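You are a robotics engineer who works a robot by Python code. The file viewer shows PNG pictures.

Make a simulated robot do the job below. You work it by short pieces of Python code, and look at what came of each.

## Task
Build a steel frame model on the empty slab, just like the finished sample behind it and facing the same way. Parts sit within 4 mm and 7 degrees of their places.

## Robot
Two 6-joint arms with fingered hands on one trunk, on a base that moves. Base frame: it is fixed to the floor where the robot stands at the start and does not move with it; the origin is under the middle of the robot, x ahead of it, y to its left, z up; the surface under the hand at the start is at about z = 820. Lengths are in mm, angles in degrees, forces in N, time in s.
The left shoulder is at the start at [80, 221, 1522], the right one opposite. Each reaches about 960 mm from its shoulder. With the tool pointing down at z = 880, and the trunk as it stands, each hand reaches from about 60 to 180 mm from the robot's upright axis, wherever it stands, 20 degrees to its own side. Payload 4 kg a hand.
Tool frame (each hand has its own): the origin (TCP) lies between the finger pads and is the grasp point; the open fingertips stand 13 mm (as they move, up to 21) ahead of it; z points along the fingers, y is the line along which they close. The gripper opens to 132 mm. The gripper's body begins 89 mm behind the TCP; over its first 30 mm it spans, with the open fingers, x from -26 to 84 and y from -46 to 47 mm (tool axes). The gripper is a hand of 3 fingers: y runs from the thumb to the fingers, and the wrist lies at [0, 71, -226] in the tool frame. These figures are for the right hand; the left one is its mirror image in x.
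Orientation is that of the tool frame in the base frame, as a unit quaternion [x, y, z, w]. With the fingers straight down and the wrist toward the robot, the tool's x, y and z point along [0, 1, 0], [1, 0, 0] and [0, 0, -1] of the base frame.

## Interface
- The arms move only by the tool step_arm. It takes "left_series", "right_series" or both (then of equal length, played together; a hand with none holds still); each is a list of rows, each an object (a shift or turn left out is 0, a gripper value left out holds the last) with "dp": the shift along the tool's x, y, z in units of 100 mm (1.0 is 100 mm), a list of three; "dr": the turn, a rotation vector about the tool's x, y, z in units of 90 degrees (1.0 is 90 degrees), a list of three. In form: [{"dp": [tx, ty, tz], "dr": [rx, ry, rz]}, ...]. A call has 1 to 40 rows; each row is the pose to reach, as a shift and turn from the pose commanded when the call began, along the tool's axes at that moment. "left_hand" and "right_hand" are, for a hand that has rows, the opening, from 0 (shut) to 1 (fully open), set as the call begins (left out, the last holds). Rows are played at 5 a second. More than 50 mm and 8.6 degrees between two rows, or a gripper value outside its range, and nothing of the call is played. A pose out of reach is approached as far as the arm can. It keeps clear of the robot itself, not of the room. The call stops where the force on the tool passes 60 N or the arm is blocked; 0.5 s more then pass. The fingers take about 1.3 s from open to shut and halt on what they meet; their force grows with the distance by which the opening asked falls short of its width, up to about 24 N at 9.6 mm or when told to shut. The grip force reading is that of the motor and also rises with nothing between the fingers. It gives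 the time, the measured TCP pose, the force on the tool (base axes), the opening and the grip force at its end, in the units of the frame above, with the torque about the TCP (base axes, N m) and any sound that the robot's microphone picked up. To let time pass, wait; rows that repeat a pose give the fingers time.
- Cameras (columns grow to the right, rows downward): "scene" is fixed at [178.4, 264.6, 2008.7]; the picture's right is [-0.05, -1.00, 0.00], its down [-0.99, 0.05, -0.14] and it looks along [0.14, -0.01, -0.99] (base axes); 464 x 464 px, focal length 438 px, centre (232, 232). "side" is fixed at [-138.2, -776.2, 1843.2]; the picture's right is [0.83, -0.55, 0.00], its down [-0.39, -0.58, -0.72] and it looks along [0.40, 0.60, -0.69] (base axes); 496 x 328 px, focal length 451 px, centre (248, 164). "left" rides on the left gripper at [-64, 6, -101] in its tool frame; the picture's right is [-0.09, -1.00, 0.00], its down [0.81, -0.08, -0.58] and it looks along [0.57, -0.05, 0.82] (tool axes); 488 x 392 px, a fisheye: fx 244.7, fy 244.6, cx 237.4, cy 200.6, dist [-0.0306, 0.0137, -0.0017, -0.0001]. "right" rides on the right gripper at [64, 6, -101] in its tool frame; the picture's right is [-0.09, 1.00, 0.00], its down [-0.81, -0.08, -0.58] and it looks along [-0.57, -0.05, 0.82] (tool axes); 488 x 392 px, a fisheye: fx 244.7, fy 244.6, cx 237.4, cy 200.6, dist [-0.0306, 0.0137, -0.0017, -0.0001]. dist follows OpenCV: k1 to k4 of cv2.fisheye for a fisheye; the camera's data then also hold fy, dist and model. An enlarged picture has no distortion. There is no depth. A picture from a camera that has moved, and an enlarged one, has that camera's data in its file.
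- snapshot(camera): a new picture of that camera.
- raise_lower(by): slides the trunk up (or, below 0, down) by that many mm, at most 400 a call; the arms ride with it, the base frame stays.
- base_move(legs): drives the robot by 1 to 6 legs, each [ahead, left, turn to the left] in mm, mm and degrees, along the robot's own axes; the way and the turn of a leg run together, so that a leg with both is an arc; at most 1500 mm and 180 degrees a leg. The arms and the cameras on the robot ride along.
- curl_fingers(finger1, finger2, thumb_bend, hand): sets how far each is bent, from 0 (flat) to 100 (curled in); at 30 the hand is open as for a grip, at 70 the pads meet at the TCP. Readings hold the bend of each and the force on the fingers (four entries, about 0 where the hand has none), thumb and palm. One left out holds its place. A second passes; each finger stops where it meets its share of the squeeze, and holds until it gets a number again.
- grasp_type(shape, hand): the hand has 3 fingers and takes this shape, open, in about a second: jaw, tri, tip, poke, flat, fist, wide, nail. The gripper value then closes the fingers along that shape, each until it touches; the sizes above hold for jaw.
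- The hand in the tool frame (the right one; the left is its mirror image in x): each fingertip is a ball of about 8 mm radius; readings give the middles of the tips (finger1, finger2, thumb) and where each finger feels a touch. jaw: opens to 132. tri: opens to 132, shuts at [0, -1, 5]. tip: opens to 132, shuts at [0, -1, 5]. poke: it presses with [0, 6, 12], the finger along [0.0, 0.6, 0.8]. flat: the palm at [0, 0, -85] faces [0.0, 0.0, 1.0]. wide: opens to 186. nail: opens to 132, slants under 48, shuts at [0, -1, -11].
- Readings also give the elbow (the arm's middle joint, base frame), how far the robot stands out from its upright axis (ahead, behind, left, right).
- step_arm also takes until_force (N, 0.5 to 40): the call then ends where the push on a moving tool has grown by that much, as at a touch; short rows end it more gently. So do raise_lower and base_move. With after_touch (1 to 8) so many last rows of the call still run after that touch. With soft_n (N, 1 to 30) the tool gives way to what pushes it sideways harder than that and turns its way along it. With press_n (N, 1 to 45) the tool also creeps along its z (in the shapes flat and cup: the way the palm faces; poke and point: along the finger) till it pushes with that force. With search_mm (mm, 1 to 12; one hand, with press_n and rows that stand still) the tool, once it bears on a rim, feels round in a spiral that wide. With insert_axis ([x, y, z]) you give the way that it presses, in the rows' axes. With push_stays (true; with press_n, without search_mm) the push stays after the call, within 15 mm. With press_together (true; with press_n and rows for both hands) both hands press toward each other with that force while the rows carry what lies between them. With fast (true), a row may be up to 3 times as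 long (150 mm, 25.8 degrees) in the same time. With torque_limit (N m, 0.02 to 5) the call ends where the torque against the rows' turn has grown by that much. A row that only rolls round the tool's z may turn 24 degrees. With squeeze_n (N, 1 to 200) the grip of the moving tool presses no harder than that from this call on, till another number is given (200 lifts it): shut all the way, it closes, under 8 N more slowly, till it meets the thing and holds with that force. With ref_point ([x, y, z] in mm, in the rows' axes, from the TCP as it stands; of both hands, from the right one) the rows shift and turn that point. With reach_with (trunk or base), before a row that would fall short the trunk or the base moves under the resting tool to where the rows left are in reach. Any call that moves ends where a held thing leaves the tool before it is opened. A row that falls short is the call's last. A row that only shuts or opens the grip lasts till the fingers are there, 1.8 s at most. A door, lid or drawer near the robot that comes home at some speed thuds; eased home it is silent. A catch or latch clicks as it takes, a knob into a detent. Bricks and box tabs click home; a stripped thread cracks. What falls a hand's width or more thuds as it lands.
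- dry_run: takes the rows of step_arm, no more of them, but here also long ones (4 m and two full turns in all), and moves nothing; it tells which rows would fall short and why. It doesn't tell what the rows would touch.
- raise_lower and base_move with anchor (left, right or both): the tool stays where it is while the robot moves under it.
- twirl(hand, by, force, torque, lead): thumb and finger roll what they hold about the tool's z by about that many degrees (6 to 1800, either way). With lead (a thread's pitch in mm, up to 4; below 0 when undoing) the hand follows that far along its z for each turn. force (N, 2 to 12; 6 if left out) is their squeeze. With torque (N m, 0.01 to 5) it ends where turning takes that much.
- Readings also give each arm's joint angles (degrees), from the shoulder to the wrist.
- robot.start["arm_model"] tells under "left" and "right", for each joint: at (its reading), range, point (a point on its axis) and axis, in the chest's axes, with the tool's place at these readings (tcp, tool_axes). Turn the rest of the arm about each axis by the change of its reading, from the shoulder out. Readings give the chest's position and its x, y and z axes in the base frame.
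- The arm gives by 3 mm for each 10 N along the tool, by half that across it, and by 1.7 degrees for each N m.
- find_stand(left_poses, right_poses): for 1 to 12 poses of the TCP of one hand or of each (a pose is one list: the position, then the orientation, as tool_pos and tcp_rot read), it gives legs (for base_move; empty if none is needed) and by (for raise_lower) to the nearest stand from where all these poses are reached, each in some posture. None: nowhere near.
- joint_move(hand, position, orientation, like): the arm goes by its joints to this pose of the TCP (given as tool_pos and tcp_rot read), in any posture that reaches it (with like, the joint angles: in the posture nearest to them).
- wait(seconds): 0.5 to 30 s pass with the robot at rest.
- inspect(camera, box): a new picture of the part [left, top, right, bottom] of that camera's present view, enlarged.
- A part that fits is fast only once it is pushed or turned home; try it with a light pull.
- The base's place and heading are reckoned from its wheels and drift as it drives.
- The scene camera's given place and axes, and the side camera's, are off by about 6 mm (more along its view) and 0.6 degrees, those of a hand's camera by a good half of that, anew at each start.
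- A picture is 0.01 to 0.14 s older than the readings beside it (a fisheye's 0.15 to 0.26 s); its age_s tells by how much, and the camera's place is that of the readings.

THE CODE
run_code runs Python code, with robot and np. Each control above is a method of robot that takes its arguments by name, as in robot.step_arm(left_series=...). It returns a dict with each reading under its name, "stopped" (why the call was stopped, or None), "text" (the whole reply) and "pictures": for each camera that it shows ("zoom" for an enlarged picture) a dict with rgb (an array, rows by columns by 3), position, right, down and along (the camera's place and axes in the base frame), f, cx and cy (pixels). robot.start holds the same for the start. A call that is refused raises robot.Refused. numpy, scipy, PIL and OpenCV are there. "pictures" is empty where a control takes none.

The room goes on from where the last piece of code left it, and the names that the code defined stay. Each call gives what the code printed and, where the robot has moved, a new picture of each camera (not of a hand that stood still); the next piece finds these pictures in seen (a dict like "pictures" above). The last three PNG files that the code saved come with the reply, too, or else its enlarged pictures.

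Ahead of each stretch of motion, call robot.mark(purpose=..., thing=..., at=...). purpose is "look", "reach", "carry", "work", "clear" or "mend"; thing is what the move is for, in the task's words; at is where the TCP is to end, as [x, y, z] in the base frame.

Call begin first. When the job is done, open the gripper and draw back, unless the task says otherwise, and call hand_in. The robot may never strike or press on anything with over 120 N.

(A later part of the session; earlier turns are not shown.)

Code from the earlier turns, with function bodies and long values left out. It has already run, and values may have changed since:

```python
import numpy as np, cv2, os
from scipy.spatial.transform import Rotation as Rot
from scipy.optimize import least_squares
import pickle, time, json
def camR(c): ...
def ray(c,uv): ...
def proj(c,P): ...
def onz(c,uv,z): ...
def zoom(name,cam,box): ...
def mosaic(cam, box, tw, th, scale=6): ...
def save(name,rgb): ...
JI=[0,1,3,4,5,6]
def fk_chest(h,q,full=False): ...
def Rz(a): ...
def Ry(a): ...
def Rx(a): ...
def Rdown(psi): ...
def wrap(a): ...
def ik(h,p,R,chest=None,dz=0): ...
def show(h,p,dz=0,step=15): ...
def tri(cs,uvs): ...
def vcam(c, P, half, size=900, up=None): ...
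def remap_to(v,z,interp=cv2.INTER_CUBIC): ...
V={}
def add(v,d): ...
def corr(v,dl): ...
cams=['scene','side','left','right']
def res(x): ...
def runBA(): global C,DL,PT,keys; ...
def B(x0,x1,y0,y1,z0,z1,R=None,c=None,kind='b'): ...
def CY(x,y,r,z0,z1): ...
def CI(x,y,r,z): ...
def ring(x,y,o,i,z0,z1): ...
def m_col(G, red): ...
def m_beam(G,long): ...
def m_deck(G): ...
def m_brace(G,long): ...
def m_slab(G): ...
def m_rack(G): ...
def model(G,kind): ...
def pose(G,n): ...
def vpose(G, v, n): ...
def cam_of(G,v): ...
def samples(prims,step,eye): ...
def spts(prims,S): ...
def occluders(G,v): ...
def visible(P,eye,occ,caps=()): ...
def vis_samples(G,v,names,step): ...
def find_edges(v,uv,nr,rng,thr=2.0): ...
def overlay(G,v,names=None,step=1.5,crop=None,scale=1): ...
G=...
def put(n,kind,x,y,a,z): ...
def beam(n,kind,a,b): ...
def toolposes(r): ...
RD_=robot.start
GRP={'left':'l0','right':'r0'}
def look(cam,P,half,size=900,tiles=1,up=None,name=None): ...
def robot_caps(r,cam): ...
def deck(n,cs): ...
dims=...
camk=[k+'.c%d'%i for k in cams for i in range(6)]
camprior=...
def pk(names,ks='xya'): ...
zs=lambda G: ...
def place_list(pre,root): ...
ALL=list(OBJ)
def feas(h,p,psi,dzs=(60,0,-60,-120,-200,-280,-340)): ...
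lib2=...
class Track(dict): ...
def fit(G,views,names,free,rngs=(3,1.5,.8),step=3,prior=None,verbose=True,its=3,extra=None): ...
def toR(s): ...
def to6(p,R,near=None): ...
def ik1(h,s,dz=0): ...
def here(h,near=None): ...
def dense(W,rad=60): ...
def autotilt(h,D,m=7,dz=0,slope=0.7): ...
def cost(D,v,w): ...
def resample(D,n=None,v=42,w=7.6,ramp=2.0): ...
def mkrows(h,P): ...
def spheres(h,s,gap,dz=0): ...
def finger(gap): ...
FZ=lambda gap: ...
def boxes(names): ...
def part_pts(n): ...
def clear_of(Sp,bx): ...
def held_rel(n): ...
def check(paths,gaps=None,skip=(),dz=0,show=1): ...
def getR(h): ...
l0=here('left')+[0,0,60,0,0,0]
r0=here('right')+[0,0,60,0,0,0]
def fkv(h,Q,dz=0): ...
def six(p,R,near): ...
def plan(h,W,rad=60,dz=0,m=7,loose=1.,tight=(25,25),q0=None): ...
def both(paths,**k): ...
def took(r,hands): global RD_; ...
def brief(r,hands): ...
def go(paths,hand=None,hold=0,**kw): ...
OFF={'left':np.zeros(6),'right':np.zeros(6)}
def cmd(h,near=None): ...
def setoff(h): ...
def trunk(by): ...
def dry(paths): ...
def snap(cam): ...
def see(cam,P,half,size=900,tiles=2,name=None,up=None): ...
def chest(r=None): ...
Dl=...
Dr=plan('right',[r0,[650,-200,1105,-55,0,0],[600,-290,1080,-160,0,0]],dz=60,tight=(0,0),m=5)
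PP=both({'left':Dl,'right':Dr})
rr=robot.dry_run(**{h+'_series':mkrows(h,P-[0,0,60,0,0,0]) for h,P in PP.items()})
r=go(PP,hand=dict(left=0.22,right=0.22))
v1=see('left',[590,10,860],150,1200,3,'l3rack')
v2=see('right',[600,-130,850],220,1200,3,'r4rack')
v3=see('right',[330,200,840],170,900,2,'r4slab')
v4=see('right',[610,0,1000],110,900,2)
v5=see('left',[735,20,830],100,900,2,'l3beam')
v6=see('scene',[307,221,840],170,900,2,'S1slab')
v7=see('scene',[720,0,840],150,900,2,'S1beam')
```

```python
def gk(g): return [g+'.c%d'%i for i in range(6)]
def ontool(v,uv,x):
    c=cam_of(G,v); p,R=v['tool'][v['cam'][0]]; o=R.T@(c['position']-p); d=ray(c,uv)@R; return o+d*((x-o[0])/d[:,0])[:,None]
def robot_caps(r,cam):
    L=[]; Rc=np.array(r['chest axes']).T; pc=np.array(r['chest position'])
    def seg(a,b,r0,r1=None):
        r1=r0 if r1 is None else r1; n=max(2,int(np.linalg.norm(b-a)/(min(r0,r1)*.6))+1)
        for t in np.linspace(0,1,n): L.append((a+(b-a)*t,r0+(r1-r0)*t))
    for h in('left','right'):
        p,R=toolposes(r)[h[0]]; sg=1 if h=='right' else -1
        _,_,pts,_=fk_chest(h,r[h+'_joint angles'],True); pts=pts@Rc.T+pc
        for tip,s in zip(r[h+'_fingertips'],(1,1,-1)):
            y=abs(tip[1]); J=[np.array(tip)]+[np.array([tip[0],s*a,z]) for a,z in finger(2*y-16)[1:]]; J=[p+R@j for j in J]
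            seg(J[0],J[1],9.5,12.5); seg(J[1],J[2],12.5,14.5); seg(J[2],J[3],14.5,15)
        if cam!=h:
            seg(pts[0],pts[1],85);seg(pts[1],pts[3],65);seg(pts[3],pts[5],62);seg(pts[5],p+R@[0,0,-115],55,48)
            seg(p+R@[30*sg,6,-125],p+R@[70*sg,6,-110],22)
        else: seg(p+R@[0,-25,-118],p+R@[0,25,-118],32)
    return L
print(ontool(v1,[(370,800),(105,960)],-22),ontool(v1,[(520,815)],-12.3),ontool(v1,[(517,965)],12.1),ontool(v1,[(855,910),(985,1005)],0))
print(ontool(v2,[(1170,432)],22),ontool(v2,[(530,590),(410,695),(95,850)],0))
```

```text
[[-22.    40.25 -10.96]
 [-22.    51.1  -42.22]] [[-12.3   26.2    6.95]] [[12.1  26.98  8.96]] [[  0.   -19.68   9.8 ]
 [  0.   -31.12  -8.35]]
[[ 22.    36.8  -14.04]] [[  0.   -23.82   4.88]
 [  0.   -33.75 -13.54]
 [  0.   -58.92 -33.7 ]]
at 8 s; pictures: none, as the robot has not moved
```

```python
def finger(gap): return [(gap/2+8,4.5),(35+(gap-28)*.39,-14-(gap-28)*.04),(54+(gap-28)*.16,-38),(25,-90)]
src=lib2[lib2.index('def spheres'):lib2.index('def finger')].replace("tip,kn,b=[","tip,dp,kn,b=[").replace("seg(tip,kn,8.5,11,0); seg(kn,b,13,13,0)","seg(tip,dp,8.2,10,0); seg(dp,kn,10,12,0); seg(kn,b,12,13,0)")
exec(src)
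for v in (v1,v2,v3,v5,v6,v7): v['caps']=robot_caps(RD_,v['cam'])
for n in ('S0','D0','l0rack','r0rack','l0slab','l0deck','r0beam'): V[n]['caps']=robot_caps(robot.start,V[n]['cam'])
STAT=[n for n in ALL if n[:2]!='s_']
for g in ('l0','r0','l3','r4'):
    for k in gk(g): G.setdefault(k,0.)
print(v1['grp'],v2['grp'])
fit(G,[v1,v5],STAT,gk(v1['grp']),rngs=(5,3,1.5,.8)); fit(G,[v2,v3],STAT,gk(v2['grp']),rngs=(5,3,1.5,.8))
print([round(G[k],2) for k in gk(v1['grp'])+gk(v2['grp'])])
def grp_prior(gs): return {k:(0,.4 if i<3 else .07) for g in gs for i,k in enumerate(gk(g))}
gs=['l0','r0','l3','r4']
dims=[d for d in dims if d not in('qh',)]
pr={**camprior,**grp_prior(gs),'qt':(3.96,.1),'st':(11.9,.15),'ft':(2.97,.1)}
t=time.time()
sd=fit(G,list(V.values()),STAT,dims+pk(STAT)+camk+sum([gk(g) for g in gs],[]),rngs=(1.2,.8,.6),step=4,prior=pr)
print(time.time()-t)
print({k:round(float(G[k]),2) for k in dims}); print({k:(round(float(G[k]),2),round(float(sd[k]),2)) for k in camk})
for g in gs: print(g,[round(float(G[k]),2) for k in gk(g)])
for n in STAT: print(n,[round(float(G[n+'.'+k]),2) for k in 'xya'],end='; ')
save('a.png',overlay(G,v1,step=1.5))
```

```text
l3 r4
fit n 1216 median |e| mm 0.310
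fit n 6007 median |e| mm 0.157
[np.float64(6.15), np.float64(0.88), np.float64(-1.3), np.float64(-0.03), np.float64(0.93), np.float64(0.36), np.float64(0.31), np.float64(3.57), np.float64(-0.96), np.float64(0.05), np.float64(0.09), np.float64(0.03)]
fit n 23662 median |e| mm 0.130
19.67901635169983
{'zt': 819.36, 'hw': 11.84, 'cT': 103.45, 'fw': 11.98, 'ft': 2.98, 'sw': 8.73, 'h0': 78.14, 'bl': 33.74, 'bw': 7.89, 'b0': 78.11, 'b1': 83.45, 'pd': 25.89, 'pr': 2.47, 'p1': 95.09, 'hi': 7.38, 'dL': 73.64, 'dS': 38.81, 'mw': 7.86, 'mH': 17.44, 'me': 11.7, 'mr': 3.29, 'kl': 72.6, 'kw': 27.74, 'k1': 9.18, 'k2': 16.91, 'krl': 72.1, 'kri': 8.76, 'kro': 19.1, 'yL': 83.61, 'yS': 48.65, 'yw': 4.02, 'yh': 11.88, 'ytl': 12.67, 'ytw': 3.89, 'yt0': 79.2, 'yt1': 96.69, 'ya': 5.34, 'yaz': 8.03, 'yb': 8.21, 'ybz': 78.39, 'ydw': 2.94, 'ydt': 4.29, 'sx': 99.27, 'sy': 134.18, 'st': 11.59, 'ax': 64.69, 'ay': 99.51, 'so': 14.8, 'si': 7.33, 'sh': 15.89, 'wx': 90.98, 'wy': 126.54, 'wr': 3.76, 'ri': 4.72, 'ro': 8.34, 'rL': 59.4, 'rS': 34.57, 'rh': 7.76, 'qx': 99.27, 'qy': 158.91, 'qt': 3.71, 'qwx': 91.62, 'qwy': 151.35, 'q0x': -69.4, 'q0y': 124.57, 'qp': 73.73, 'qo': 12.43}
{'scene.c0': (2.51, 0.69), 'scene.c1': (-2.69, 0.66), 'scene.c2': (4.1, 1.5), 'scene.c3': (0.64, 0.01), 'scene.c4': (0.07, 0.01), 'scene.c5': (0.32, 0.06), 'side.c0': (-0.72, 1.17), 'side.c1': (0.14, 1.18), 'side.c2': (-3.82, 1.37), 'side.c3': (0.06, 0.01), 'side.c4': (-0.26, 0.01), 'side.c5': (0.08, 0.06), 'left.c0': (-1.25, 0.3), 'left.c1': (-4.26, 0.38), 'left.c2': (2.23, 1.03), 'left.c3': (-0.4, 0.05), 'left.c4': (0.11, 0.05), 'left.c5': (0.04, 0.07), 'right.c0': (0.41, 0.37), 'right.c1': (-0.69, 0.37), 'right.c2': (3.96, 1.07), 'right.c3': (0.1, 0.05), 'right.c4': (0.01, 0.05), 'right.c5': (-0.05, 0.08)}
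l0 [0.18, -0.36, 1.2, 0.14, 0.25, -0.15]
r0 [-0.25, 0.48, 0.28, 0.03, 0.04, 0.0]
l3 [0.92, -0.27, -1.0, -0.02, 0.31, 0.17]
r4 [-0.38, 0.36, -0.42, 0.02, 0.04, 0.0]
slab [305.33, 221.31, 12.15]; smp [505.08, 569.58, 12.15]; rack [552.73, -76.51, 12.17]; c00 [458.39, 30.29, 12.14]; c01 [473.89, -41.64, 12.17]; c02 [489.35, -113.62, 12.17]; c03 [504.93, -185.63, 12.11]; c10 [531.33, 45.99, 12.26]; c11 [546.83, -25.93, 12.13]; c12 [562.32, -97.96, 12.3]; c13 [577.9, -169.96, 12.19]; L1 [232.71, 622.8, 4.89]; L2 [218.34, 530.2, -1.73]; L3 [591.44, 289.6, 20.58]; L4 [782.98, -42.27, 99.21]; S1 [297.69, 448.21, -5.69]; S2 [698.6, 368.23, 101.02]; S3 [698.69, 62.13, 92.19]; S4 [762.28, -217.31, 1.12]; K1 [561.28, 391.78, 12.29]; K2 [609.79, 198.62, 26.91]; K3 [337.52, -110.23, -10.38]; bL [619.93, -1.09, 102.17]; bS [651.36, -147.07, 102.2];
at 8 s; pictures: a.png
```

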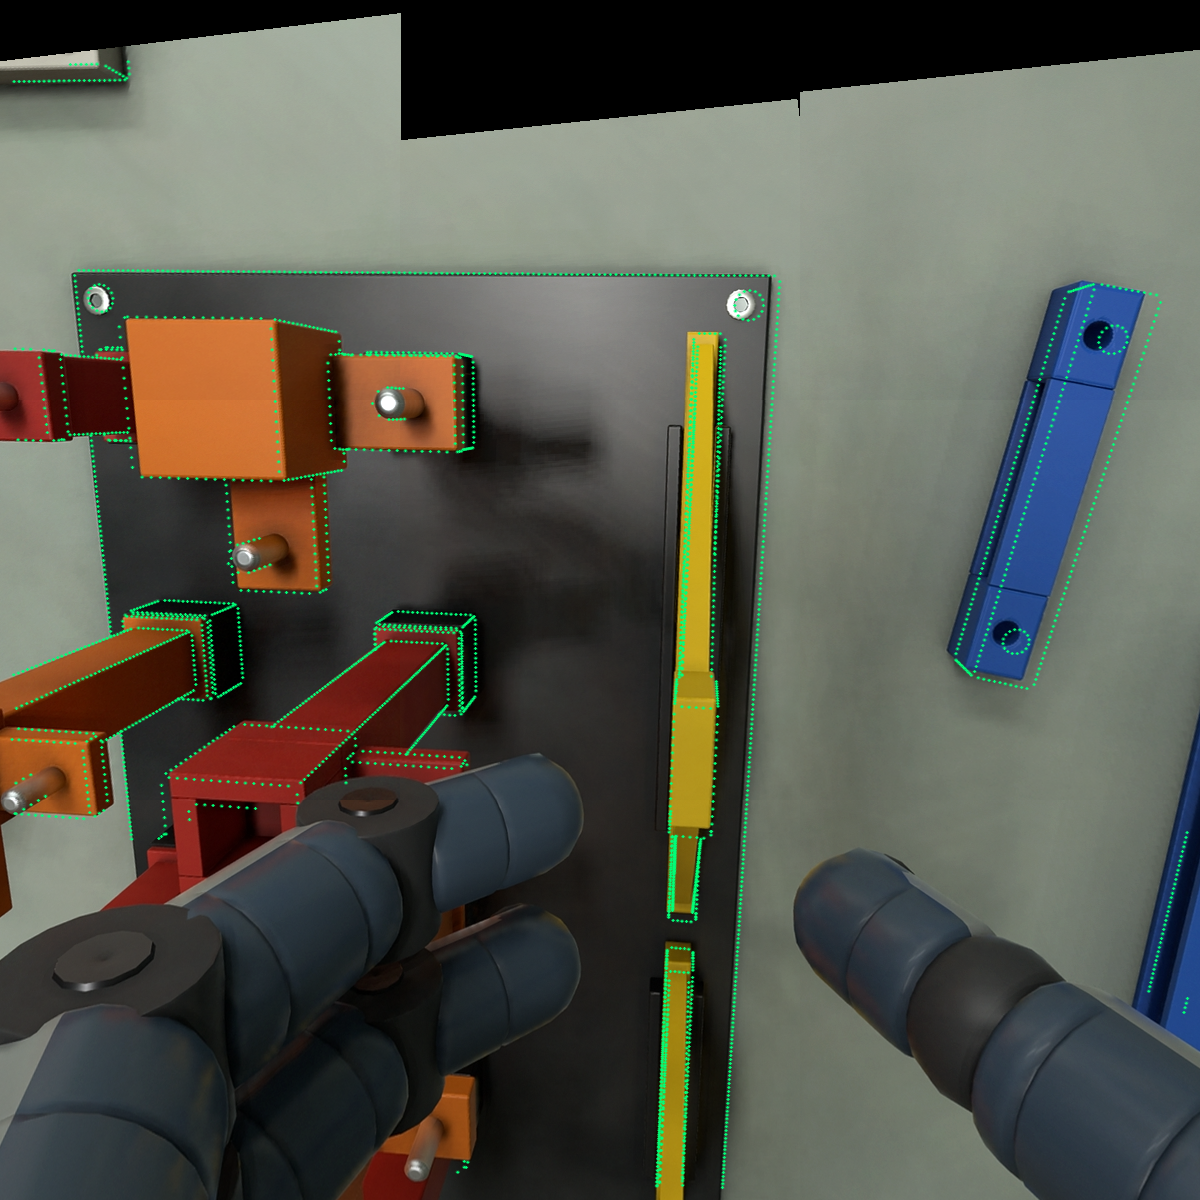

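```python
def wp(n,loc): R,t=pose(G,n); return R@np.array(loc,float)+t
def pnp(v,pts):
    ks=gk(v['grp'])
    def rs(x):
        H=dict(G);H.update(zip(ks,x)); return np.r_[(proj(cam_of(H,v),[p for p,_ in pts])-[u for _,u in pts]).ravel(),x/20]
    s=least_squares(rs,np.zeros(6)); G.update(zip(ks,s.x)); print(s.x,s.fun[:-6])
pnp(v1,[(wp('rack',[-G['qwx'],G['qwy'],1]),(97,299)),(wp('rack',[G['qwx'],G['qwy'],1]),(741,304)),(wp('S3',[G['dS'],0,G['mH']]),(1098,335)),(wp('S3',[-G['dS'],0,G['mH']]),(1006,633)),
 (wp('c10',[G['pd'],0,G['p1']]),(388,402)),(wp('c10',[0,-G['pd'],G['p1']]),(245,557)),(wp('c01',[G['pd'],0,G['p1']]),(12,802)),(wp('c02',[G['pd'],0,G['p1']]),(418,1167))])
fit(G,[v1,v5],STAT,gk(v1['grp']),rngs=(1.,.6))
def globalfit(views=None,names=None,extra=(),rngs=(.8,.6),dm=True):
    views=views or list(V.values()); names=names or STAT
    gs=sorted({v['grp'] for v in views if v.get('grp') and v['cam'] in('left','right')})
    pr={**camprior,**grp_prior(gs),'qt':(3.96,.1),'st':(11.9,.15),'ft':(2.97,.1)}
    sd=fit(G,views,names,(dims if dm else [])+pk(names)+camk+sum([gk(g) for g in gs],[])+list(extra),rngs=rngs,step=4,prior=pr)
    for k in cams: print(k,[round(float(G[x]),2) for x in gk(k)],[round(float(sd[x]),2) for x in gk(k)])
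    for g in gs: print(g,[round(float(G[k]),2) for k in gk(g)],end='; ')
    print()
    return sd
sd=globalfit(rngs=(1,.8,.6))
print({k:round(float(G[k]),2) for k in dims})
for n in STAT: print(n,[round(float(G[n+'.'+k]),2) for k in 'xya'],end='; ')
save('a.png',overlay(G,v1,step=1.5))
```

```text
[-1.94  9.33 10.48 -3.48 -0.88 -6.22] [  18.1    46.9    -7.03  -24.33   -9.48  -61.26   16.23  -60.4    25.6    36.68   53.19   37.29  102.03   33.09 -225.42  -41.98]
fit n 659 median |e| mm 0.312
fit n 23006 median |e| mm 0.128
scene [1.28, -4.83, 7.64, 0.65, 0.1, 0.6] [0.69, 0.67, 1.51, 0.01, 0.02, 0.06]
side [2.53, -4.94, -0.88, 0.07, -0.25, 0.37] [1.18, 1.18, 1.38, 0.01, 0.01, 0.06]
left [-3.07, -1.07, -5.95, -0.06, 0.41, 1.39] [0.32, 0.39, 1.03, 0.05, 0.06, 0.08]
right [1.07, -1.48, 1.97, 0.1, 0.01, -0.33] [0.37, 0.37, 1.07, 0.05, 0.05, 0.08]
l0 [1.05, -0.14, -5.66, -0.75, 0.08, 1.21]; l3 [-1.78, 0.3, 5.67, -0.12, -0.11, -1.56]; r0 [0.45, -0.01, 0.29, 0.03, 0.04, 0.02]; r4 [0.48, 0.12, -0.35, 0.02, 0.04, 0.01]; 
{'zt': 821.03, 'hw': 11.86, 'cT': 103.58, 'fw': 11.89, 'ft': 3.01, 'sw': 8.74, 'h0': 78.24, 'bl': 33.78, 'bw': 7.9, 'b0': 78.21, 'b1': 83.55, 'pd': 25.92, 'pr': 2.48, 'p1': 95.22, 'hi': 7.39, 'dL': 73.76, 'dS': 38.87, 'mw': 7.88, 'mH': 17.45, 'me': 11.71, 'mr': 3.29, 'kl': 72.7, 'kw': 27.77, 'k1': 9.19, 'k2': 16.94, 'krl': 72.45, 'kri': 8.78, 'kro': 19.12, 'yL': 83.72, 'yS': 48.57, 'yw': 3.99, 'yh': 11.76, 'ytl': 12.7, 'ytw': 3.88, 'yt0': 79.28, 'yt1': 96.76, 'ya': 5.15, 'yaz': 7.75, 'yb': 8.2, 'ybz': 78.5, 'ydw': 2.93, 'ydt': 4.3, 'sx': 99.4, 'sy': 134.38, 'st': 11.61, 'ax': 64.78, 'ay': 99.66, 'so': 14.82, 'si': 7.35, 'sh': 15.92, 'wx': 91.07, 'wy': 126.82, 'wr': 3.78, 'ri': 4.72, 'ro': 8.35, 'rL': 59.49, 'rS': 34.62, 'rh': 7.78, 'qx': 99.41, 'qy': 159.1, 'qt':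 3.73, 'qwx': 91.73, 'qwy': 151.53, 'q0x': -69.38, 'q0y': 124.85, 'qp': 73.84, 'qo': 12.37}
slab [303.91, 219.99, 12.44]; smp [502.21, 569.76, 12.43]; rack [553.1, -77.04, 12.45]; c00 [458.13, 29.41, 12.44]; c01 [474.02, -42.53, 12.45]; c02 [489.85, -114.52, 12.46]; c03 [505.81, -186.55, 12.42]; c10 [531.07, 45.47, 12.56]; c11 [546.98, -26.45, 12.44]; c12 [562.84, -98.47, 12.59]; c13 [578.79, -170.48, 12.47]; L1 [229.21, 621.76, 5.17]; L2 [215.28, 528.95, -1.45]; L3 [590.1, 289.79, 20.85]; L4 [783.43, -41.58, 99.53]; S1 [295.15, 447.21, -5.42]; S2 [697.04, 369.04, 101.29]; S3 [698.45, 62.53, 92.56]; S4 [763.62, -216.95, 1.41]; K1 [559.31, 391.94, 12.57]; K2 [608.83, 198.7, 27.2]; K3 [337.75, -111.87, -10.09]; bL [620.03, -1.19, 102.45]; bS [652.26, -147.19, 102.49];
at 8 s; pictures: a.png
```

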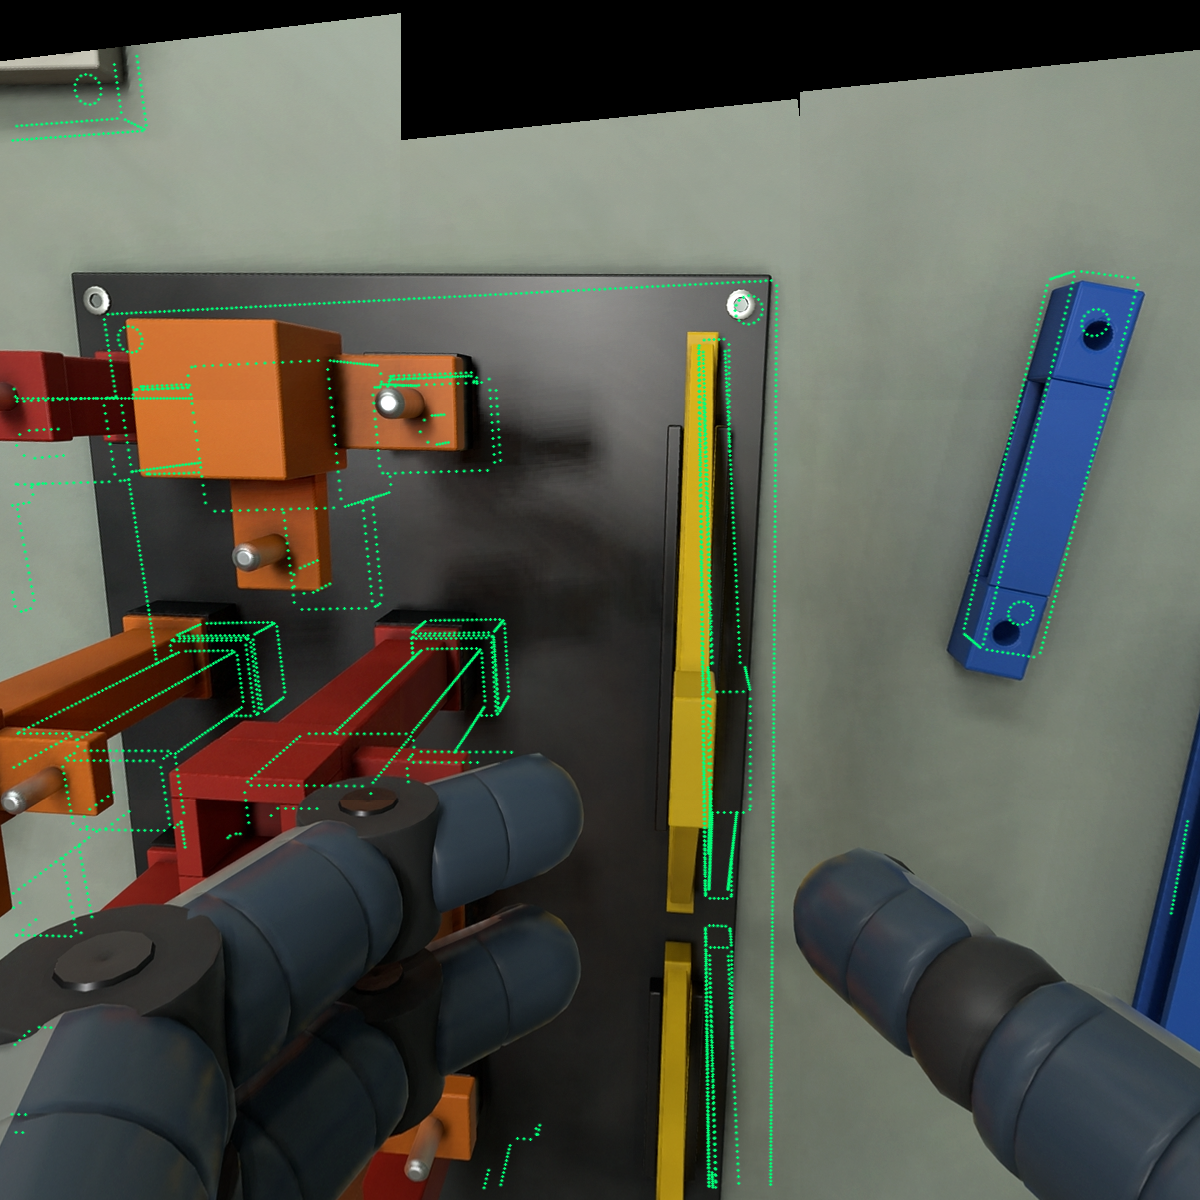

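```python
pnp(v1,[(wp('rack',[-G['qwx'],G['qwy'],1]),(97,299)),(wp('rack',[G['qwx'],G['qwy'],1]),(741,304)),(wp('S3',[G['dS'],0,G['mH']]),(1098,335)),(wp('S3',[-G['dS'],0,G['mH']]),(1006,633)),
 (wp('c10',[G['pd'],0,G['p1']]),(388,402)),(wp('c10',[0,-G['pd'],G['p1']]),(245,557)),(wp('c01',[G['pd'],0,G['p1']]),(12,802))])
fit(G,[v1,v5],STAT,gk(v1['grp']),rngs=(1.,.6))
sd=globalfit(rngs=(1,.8,.6))
print({k:round(float(G[k]),2) for k in dims})
for n in STAT: print(n,[round(float(G[n+'.'+k]),2) for k in 'xya'],end='; ')
save('a.png',overlay(G,v1,step=1.5))
```

```text
[ 3.34 -2.   -3.92  0.24  0.09  1.46] [-0.25  0.59  0.45 -0.47  0.01  0.19 -0.12 -0.15  0.21  0.23 -0.11  0.08 -0.2  -0.45]
fit n 1745 median |e| mm 0.108
fit n 23912 median |e| mm 0.122
scene [0.89, -3.13, 6.98, 0.64, 0.08, 0.47] [0.69, 0.65, 1.5, 0.01, 0.01, 0.06]
side [-0.28, -3.43, -1.4, 0.06, -0.26, 0.23] [1.17, 1.18, 1.37, 0.01, 0.01, 0.06]
left [-1.46, -3.54, -0.14, -0.09, 0.22, 0.07] [0.3, 0.38, 1.03, 0.05, 0.05, 0.07]
right [0.98, -1.05, 3.05, 0.1, 0.01, -0.2] [0.37, 0.37, 1.06, 0.05, 0.05, 0.08]
l0 [0.22, -0.41, -0.44, 0.02, -0.04, 0.01]; l3 [0.16, -0.27, 0.54, 0.01, -0.03, -0.0]; r0 [-0.13, 0.29, 0.25, 0.03, 0.04, 0.01]; r4 [-0.18, 0.21, -0.36, 0.02, 0.04, 0.01]; 
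{'zt': 819.62, 'hw': 11.87, 'cT': 103.66, 'fw': 11.87, 'ft': 3.03, 'sw': 8.74, 'h0': 78.3, 'bl': 33.81, 'bw': 7.9, 'b0': 78.27, 'b1': 83.63, 'pd': 25.95, 'pr': 2.48, 'p1': 95.3, 'hi': 7.4, 'dL': 73.8, 'dS': 38.88, 'mw': 7.88, 'mH': 17.47, 'me': 11.72, 'mr': 3.32, 'kl': 72.76, 'kw': 27.8, 'k1': 9.19, 'k2': 16.94, 'krl': 72.61, 'kri': 8.79, 'kro': 19.13, 'yL': 83.79, 'yS': 48.78, 'yw': 4.03, 'yh': 11.83, 'ytl': 12.7, 'ytw': 3.92, 'yt0': 79.36, 'yt1': 96.85, 'ya': 5.29, 'yaz': 7.88, 'yb': 8.23, 'ybz': 78.51, 'ydw': 2.93, 'ydt': 4.31, 'sx': 99.47, 'sy': 134.46, 'st': 11.61, 'ax': 64.83, 'ay': 99.73, 'so': 14.83, 'si': 7.35, 'sh': 15.93, 'wx': 91.16, 'wy': 126.92, 'wr': 3.78, 'ri': 4.73, 'ro': 8.36, 'rL': 59.53, 'rS': 34.64, 'rh': 7.79, 'qx': 99.49, 'qy': 159.26, 'qt': 3.74, 'qwx': 91.8, 'qwy': 151.64, 'q0x': -69.48, 'q0y': 125.01, 'qp': 73.93, 'qo': 12.36}
slab [303.84, 221.15, 12.31]; smp [503.08, 570.69, 12.3]; rack [552.6, -76.64, 12.31]; c00 [457.75, 30.12, 12.32]; c01 [473.47, -41.94, 12.34]; c02 [489.17, -114.03, 12.34]; c03 [504.97, -186.15, 12.29]; c10 [530.8, 46.04, 12.38]; c11 [546.54, -26.02, 12.31]; c12 [562.25, -98.12, 12.45]; c13 [578.05, -170.24, 12.35]; L1 [229.99, 623.32, 5.04]; L2 [215.84, 530.48, -1.58]; L3 [590.39, 290.34, 20.72]; L4 [783.19, -41.74, 99.39]; S1 [295.58, 448.52, -5.54]; S2 [697.56, 369.41, 101.17]; S3 [698.4, 62.63, 92.42]; S4 [762.92, -217.18, 1.28]; K1 [559.72, 392.62, 12.44]; K2 [608.92, 199.16, 27.06]; K3 [336.94, -111.01, -10.23]; bL [619.72, -0.91, 102.31]; bS [651.61, -147.11, 102.33];
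at 8 s; pictures: a.png
```

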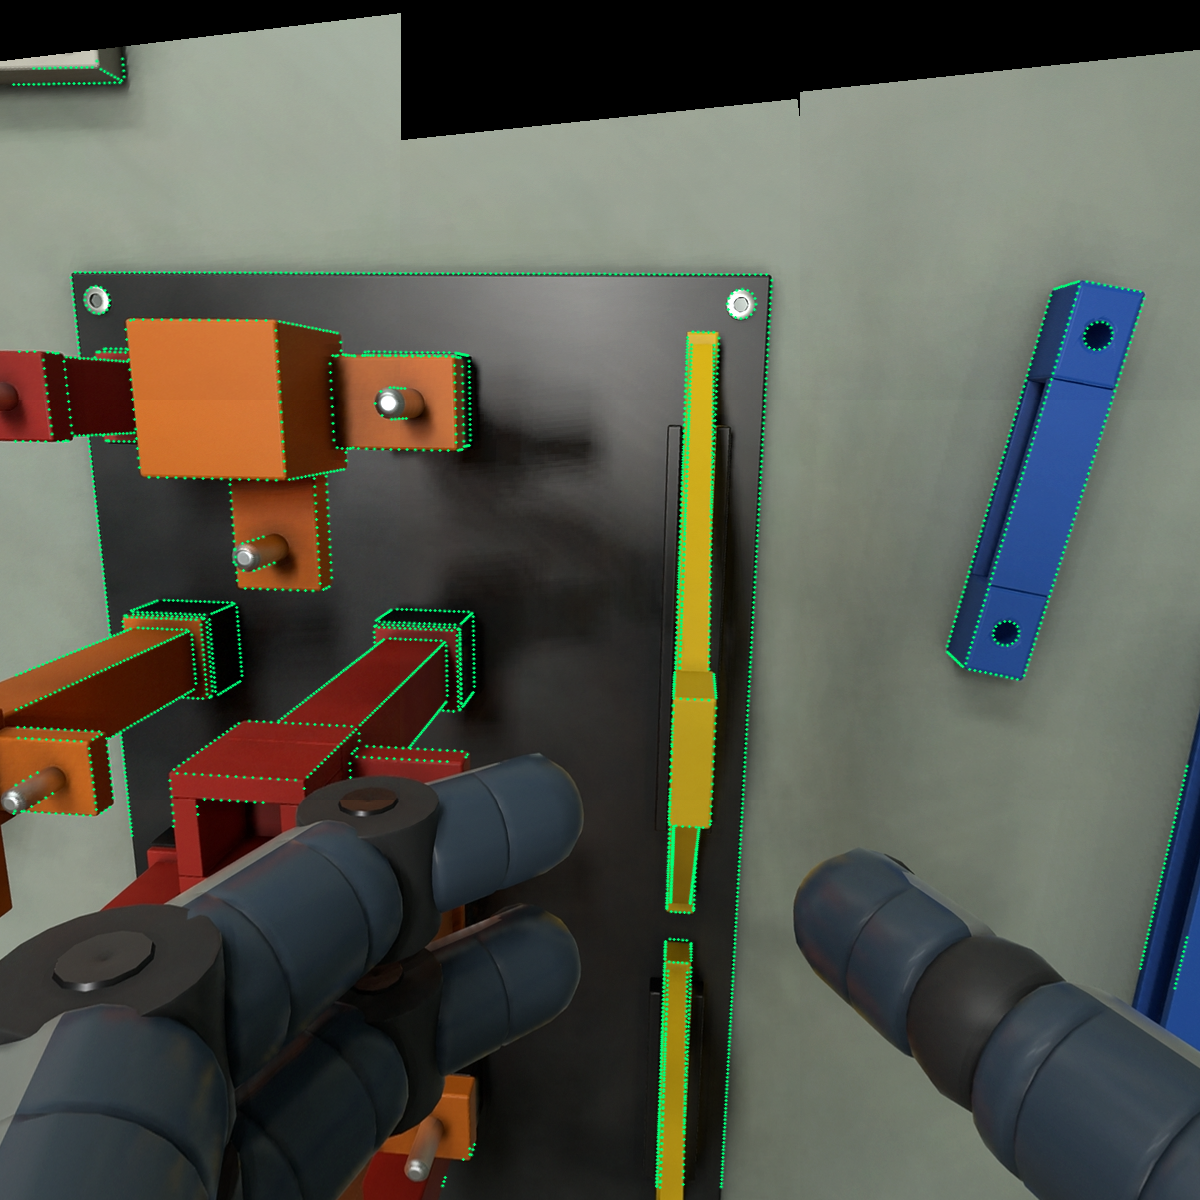

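```python
print(ontool(v1,[(370,800),(105,960)],-21.5),ontool(v1,[(520,815)],-12.3),ontool(v1,[(517,965)],12.1),ontool(v1,[(855,910),(985,1005)],0))
print(ontool(v2,[(1170,432)],21.5),ontool(v2,[(530,590),(410,695),(95,850)],0))
for n,x in place_list('s_','smp').items(): put(n,*x); G[n+'.z']=0
# project model spheres on the picture
def fingers_overlay(v,r):
    im=v['rgb'].copy(); c=cam_of(G,v); h=v['cam']; p,R=v['tool'][h[0]]
    Sp=spheres(h,to6(p,R),r[h+'_finger_gap'])
    for s in Sp[Sp[:,4]==0]:
        q=s[:3]-c['position']; 
        if q@c['along']<30: continue
        u=proj(c,s[:3])[0]; cv2.circle(im,(int(u[0]),int(u[1])),int(c['f']*s[3]/(q@c['along'])),(0,255,0),1,cv2.LINE_AA)
    return im
vv=see('left',here('left')[:3]+[0,0,20],110,1000,1); save('a.png',fingers_overlay(vv,RD_))
for gap in (28,18,8):
    check({'left':np.array([[G['bL.x'],G['bL.y'],918,-167.7,0,0]])},dict(left=gap),skip=['bL'])
```

```text
[[-21.5   37.55 -10.38]
 [-21.5   48.46 -41.68]] [[-12.3   23.25   6.56]] [[12.1  24.    8.77]] [[  0.   -22.42   9.66]
 [  0.   -33.82  -8.36]]
[[ 21.5   36.25 -11.56]] [[  0.   -23.77   6.28]
 [  0.   -33.59 -11.89]
 [  0.   -58.37 -31.8 ]]
 0 | l [ 620   -1  918 -168    0    0] q[ -27   27   50  -33  -48 -125] m 47   -2 c11 | arms 176
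{'left m': (47.2, 0), 'left': (-1.6, 'c11', 0), 'arms': (176, 0)}
 0 | l [ 620   -1  918 -168    0    0] q[ -27   27   50  -33  -48 -125] m 47    0 c11 | arms 176
{'left m': (47.2, 0), 'left': (0.4, 'c11', 0), 'arms': (176, 0)}
 0 | l [ 620   -1  918 -168    0    0] q[ -27   27   50  -33  -48 -125] m 47    2 c11 | arms 176
{'left m': (47.2, 0), 'left': (2.4, 'c11', 0), 'arms': (176, 0)}
at 8 s; pictures: a.png
```

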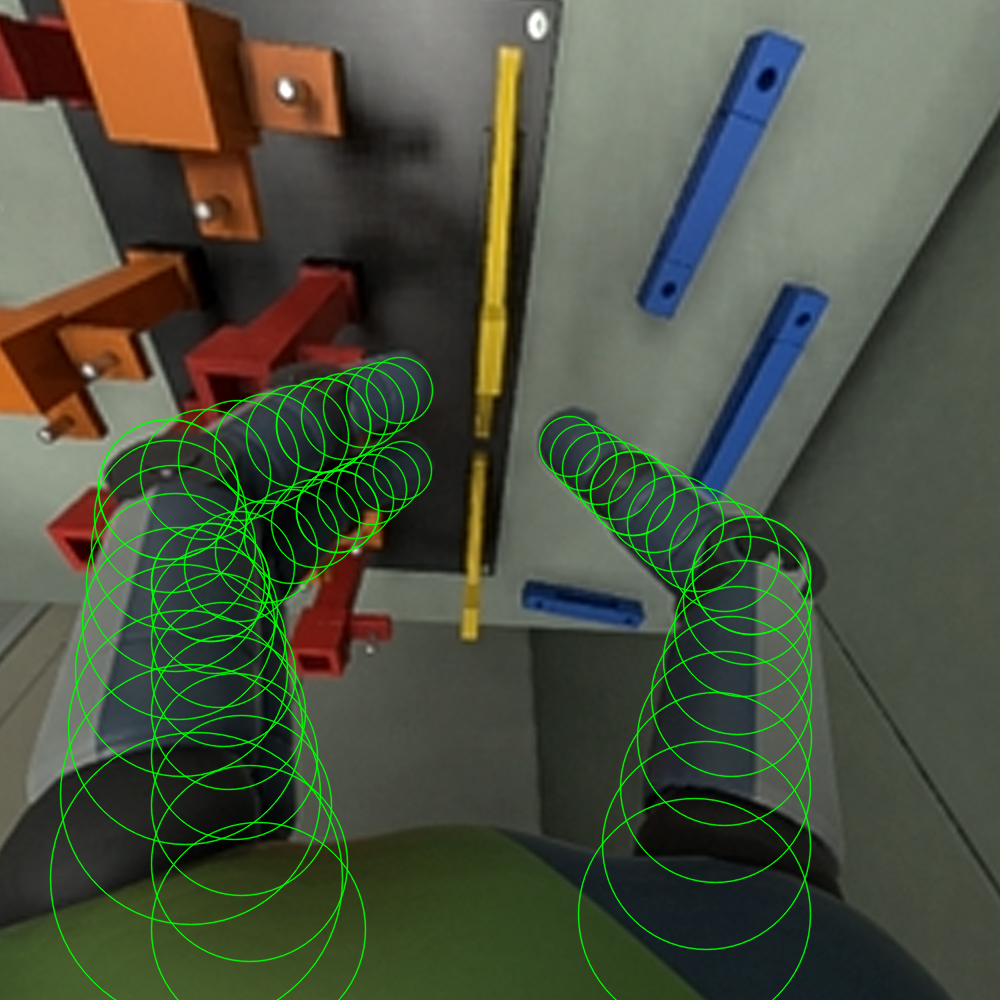

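```python
def finger(gap,s=1):
    d=gap-28
    if s>0: return [(gap/2+8,4.7),(37+d*.40,-11-d*.06),(49+d*.19,-41),(28,-92)]
    return [(gap/2+8.5,3.7),(34+d*.42,-11-d*.04),(58+d*.16,-35),(28,-90)]
exec(src.replace("finger(gap)]","finger(gap,y)]").replace("seg(tip,dp,8.2,10,0); seg(dp,kn,10,12,0)","seg(tip,dp,8.2,9.5,0); seg(dp,kn,9.5,11.5,0)"))
def robot_caps(r,cam):
    L=[]; Rc=np.array(r['chest axes']).T; pc=np.array(r['chest position'])
    def seg(a,b,r0,r1=None):
        r1=r0 if r1 is None else r1; n=max(2,int(np.linalg.norm(b-a)/(min(r0,r1)*.6))+1)
        for t in np.linspace(0,1,n): L.append((a+(b-a)*t,r0+(r1-r0)*t))
    for h in('left','right'):
        p,R=toolposes(r)[h[0]]; sg=1 if h=='right' else -1
        _,_,pts,_=fk_chest(h,r[h+'_joint angles'],True); pts=pts@Rc.T+pc
        for tip,s in zip(r[h+'_fingertips'],(1,1,-1)):
            y=abs(tip[1]); J=[np.array(tip)+[0,0,1]]+[np.array([tip[0],s*a,z]) for a,z in finger(2*y-16,s)[1:]]; J=[p+R@j for j in J]
            seg(J[0],J[1],9.7,12); seg(J[1],J[2],12,14); seg(J[2],J[3],14,16)
        if cam!=h:
            seg(pts[0],pts[1],85);seg(pts[1],pts[3],65);seg(pts[3],pts[5],62);seg(pts[5],p+R@[0,0,-115],55,48)
            seg(p+R@[30*sg,6,-125],p+R@[70*sg,6,-110],22)
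        else: seg(p+R@[0,-25,-118],p+R@[0,25,-118],32)
    return L
def true(h,near=None):
    # tool pose as the hand camera's fit has it
    p,R=toolposes(RD_)[h[0]]; g=GRP[h]
    if g+'.c0' in G:
        d=np.array([G[k] for k in gk(g)]); Rd=Rot.from_rotvec(np.radians(d[3:])).as_matrix(); c=p+R@[64 if h=='right' else -64,6,-101]
        p=c+d[:3]+Rd@(p-c); R=Rd@R
    return to6(p,R,near)
def setoff(h):
    s=true(h); OFF[h]=cmd(h,s[3])-s; print(h,'command - true',OFF[h])
def near(s,h): s=np.r_[s,np.zeros(6-len(s))].astype(float); c=cmd(h); s[3]=c[3]+wrap(s[3]-c[3]); return s
def short(h,W,v=25,rad=15,**k):
    return resample(dense([cmd(h)]+[near(w,h)+OFF[h] for w in W],rad),v=v,**k)
setoff('left'); setoff('right')
tg=np.array([G['bL.x'],G['bL.y'],918.3,G['bL.a']+90,0,0]); ex=Rz(12.3)[:,0]
P=short('left',[tg+[*(ex*1.0)[:2],25,0,0,0],tg+[*(ex*.7)[:2],0,0,0,0]],v=18)
check({'left':P-OFF['left']},dict(left=17),skip=['bL'])
robot.mark(purpose='reach',thing='long brace',at=list(tg[:3]))
r=go({'left':P},hand=dict(left=17/132))
print(tg)
vv=see('left',tg[:3],70,1000,2,'tmp'); fit(G,[vv],STAT,gk(vv['grp']),rngs=(1.5,.8),prior=grp_prior([vv['grp']])); print(true('left'),[round(G[k],2) for k in gk(vv['grp'])])
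save('a.png',overlay(G,vv))
```

```text
left command - true [ 1.    2.04  0.56  0.25 -0.04  0.09]
right command - true [ 4.07  1.66 -1.67 -0.06 -0.13 -0.04]
 0 | l [ 620   -2  971 -168    0    0] q[ -27   24   63  -28  -57 -132] m 40   36 c11 | arms 169
 1 | l [ 620   -2  960 -168    0    0] q[ -27   24   61  -29  -56 -131] m 41   29 c11 | arms 170
 2 | l [ 620   -1  946 -168    0    0] q[ -27   25   57  -30  -53 -129] m 43   18 c11 | arms 171
 3 | l [ 621   -1  932 -168    0    0] q[ -27   26   54  -31  -51 -127] m 45    9 c11 | arms 174
 4 | l [ 620   -1  922 -168    0    0] q[ -27   26   51  -32  -49 -125] m 47    4 c11 | arms 176
 5 | l [ 620   -1  918 -168    0    0] q[ -27   27   49  -33  -48 -125] m 47    2 c11 | arms 176
{'left m': (39.9, 0), 'left': (2.3, 'c11', 5), 'arms': (169, 0)}
t9.7 left [ 621.1    -1.7   918.6  -167.66    0.07   -0.09] F [1.6, -0.3, 0.4] M [0.02, 0.03, -0.05] gap 17.5 ff [0.0, 0.0, 0.0, 0.0, 0.0, 0.0] tips [[-12.0, 17.2, 5.0], [11.6, 17.2, 4.7], [0.3, -17.2, 3.5]] q [-26.8, 26.5, 0.0, 50.2, -32.8, -48.6, -125.0] chest [5.0, -1.7, 1581.2]
  >> None ["left joints allow a turn about the tool's z of: [30.0, -40.0]"]
[619.72  -0.91 918.3  192.31   0.     0.  ]
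fit n 819 median |e| mm 0.205
[ 620.42   -2.05  918.44 -167.72    0.21   -0.05] [np.float64(-0.4), np.float64(-0.21), np.float64(-0.19), np.float64(-0.07), np.float64(0.13), np.float64(-0.06)]
at 10 s; pictures: scene, left, side, a.png
```

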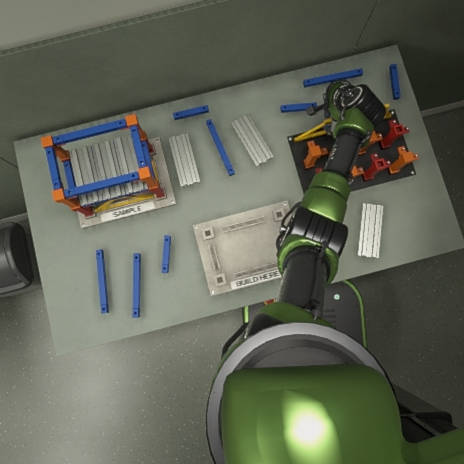

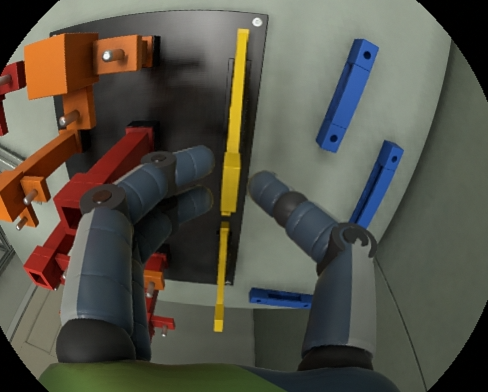

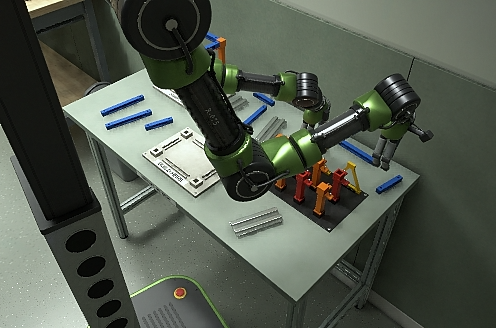

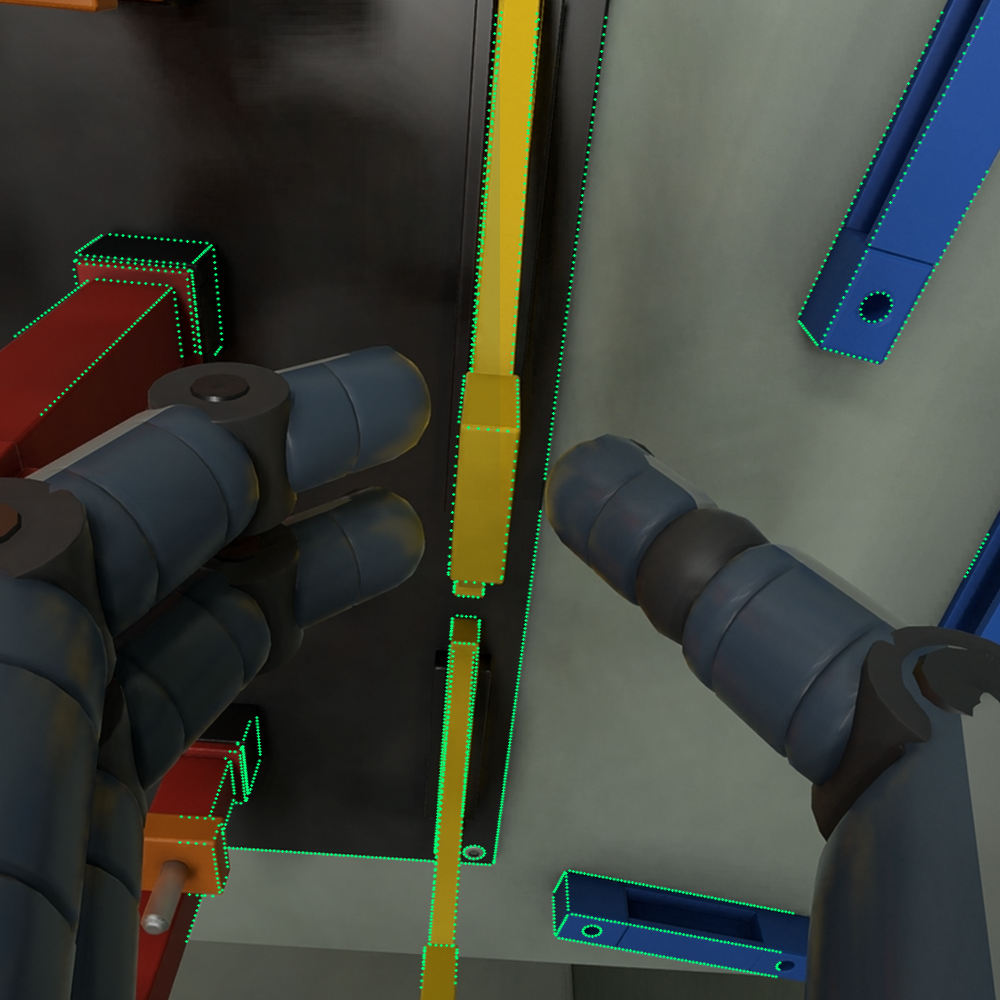

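```python
V.pop('tmp',None)
setoff('left')
s=near(tg,'left')+OFF['left']; s[3:]=cmd('left')[3:]
r=go({'left':np.array([s])},hand=dict(left=0),hold=4,squeeze_n=7)
print(r['left_grip_force'],r['left_bend'])
vv=see('left',tg[:3],70,1000,2); save('a.png',overlay(G,vv))
```

```text
left command - true [ 0.98  3.34  0.42  0.27 -0.25  0.14]
t11.2 left [ 618.2     0.9   918.3  -167.66    0.07   -0.09] F [-0.4, 0.3, 0.0] M [0.0, -0.02, -0.02] gap 3.2 ff [3.4, 3.5, 0.0, 0.0, 6.7, 0.0] tips [[-12.3, 9.4, 5.8], [12.4, 10.0, 6.0], [0.0, -10.6, 3.6]] q [-26.7, 26.1, 0.0, 50.7, -32.8, -48.6, -125.1] chest [5.0, -1.6, 1581.2]
  >> None ["left joints allow a turn about the tool's z of: [30.0, -40.0]"]
7.0 [69.0, 69.0, 68.0]
at 11 s; pictures: scene, left, side, a.png
```

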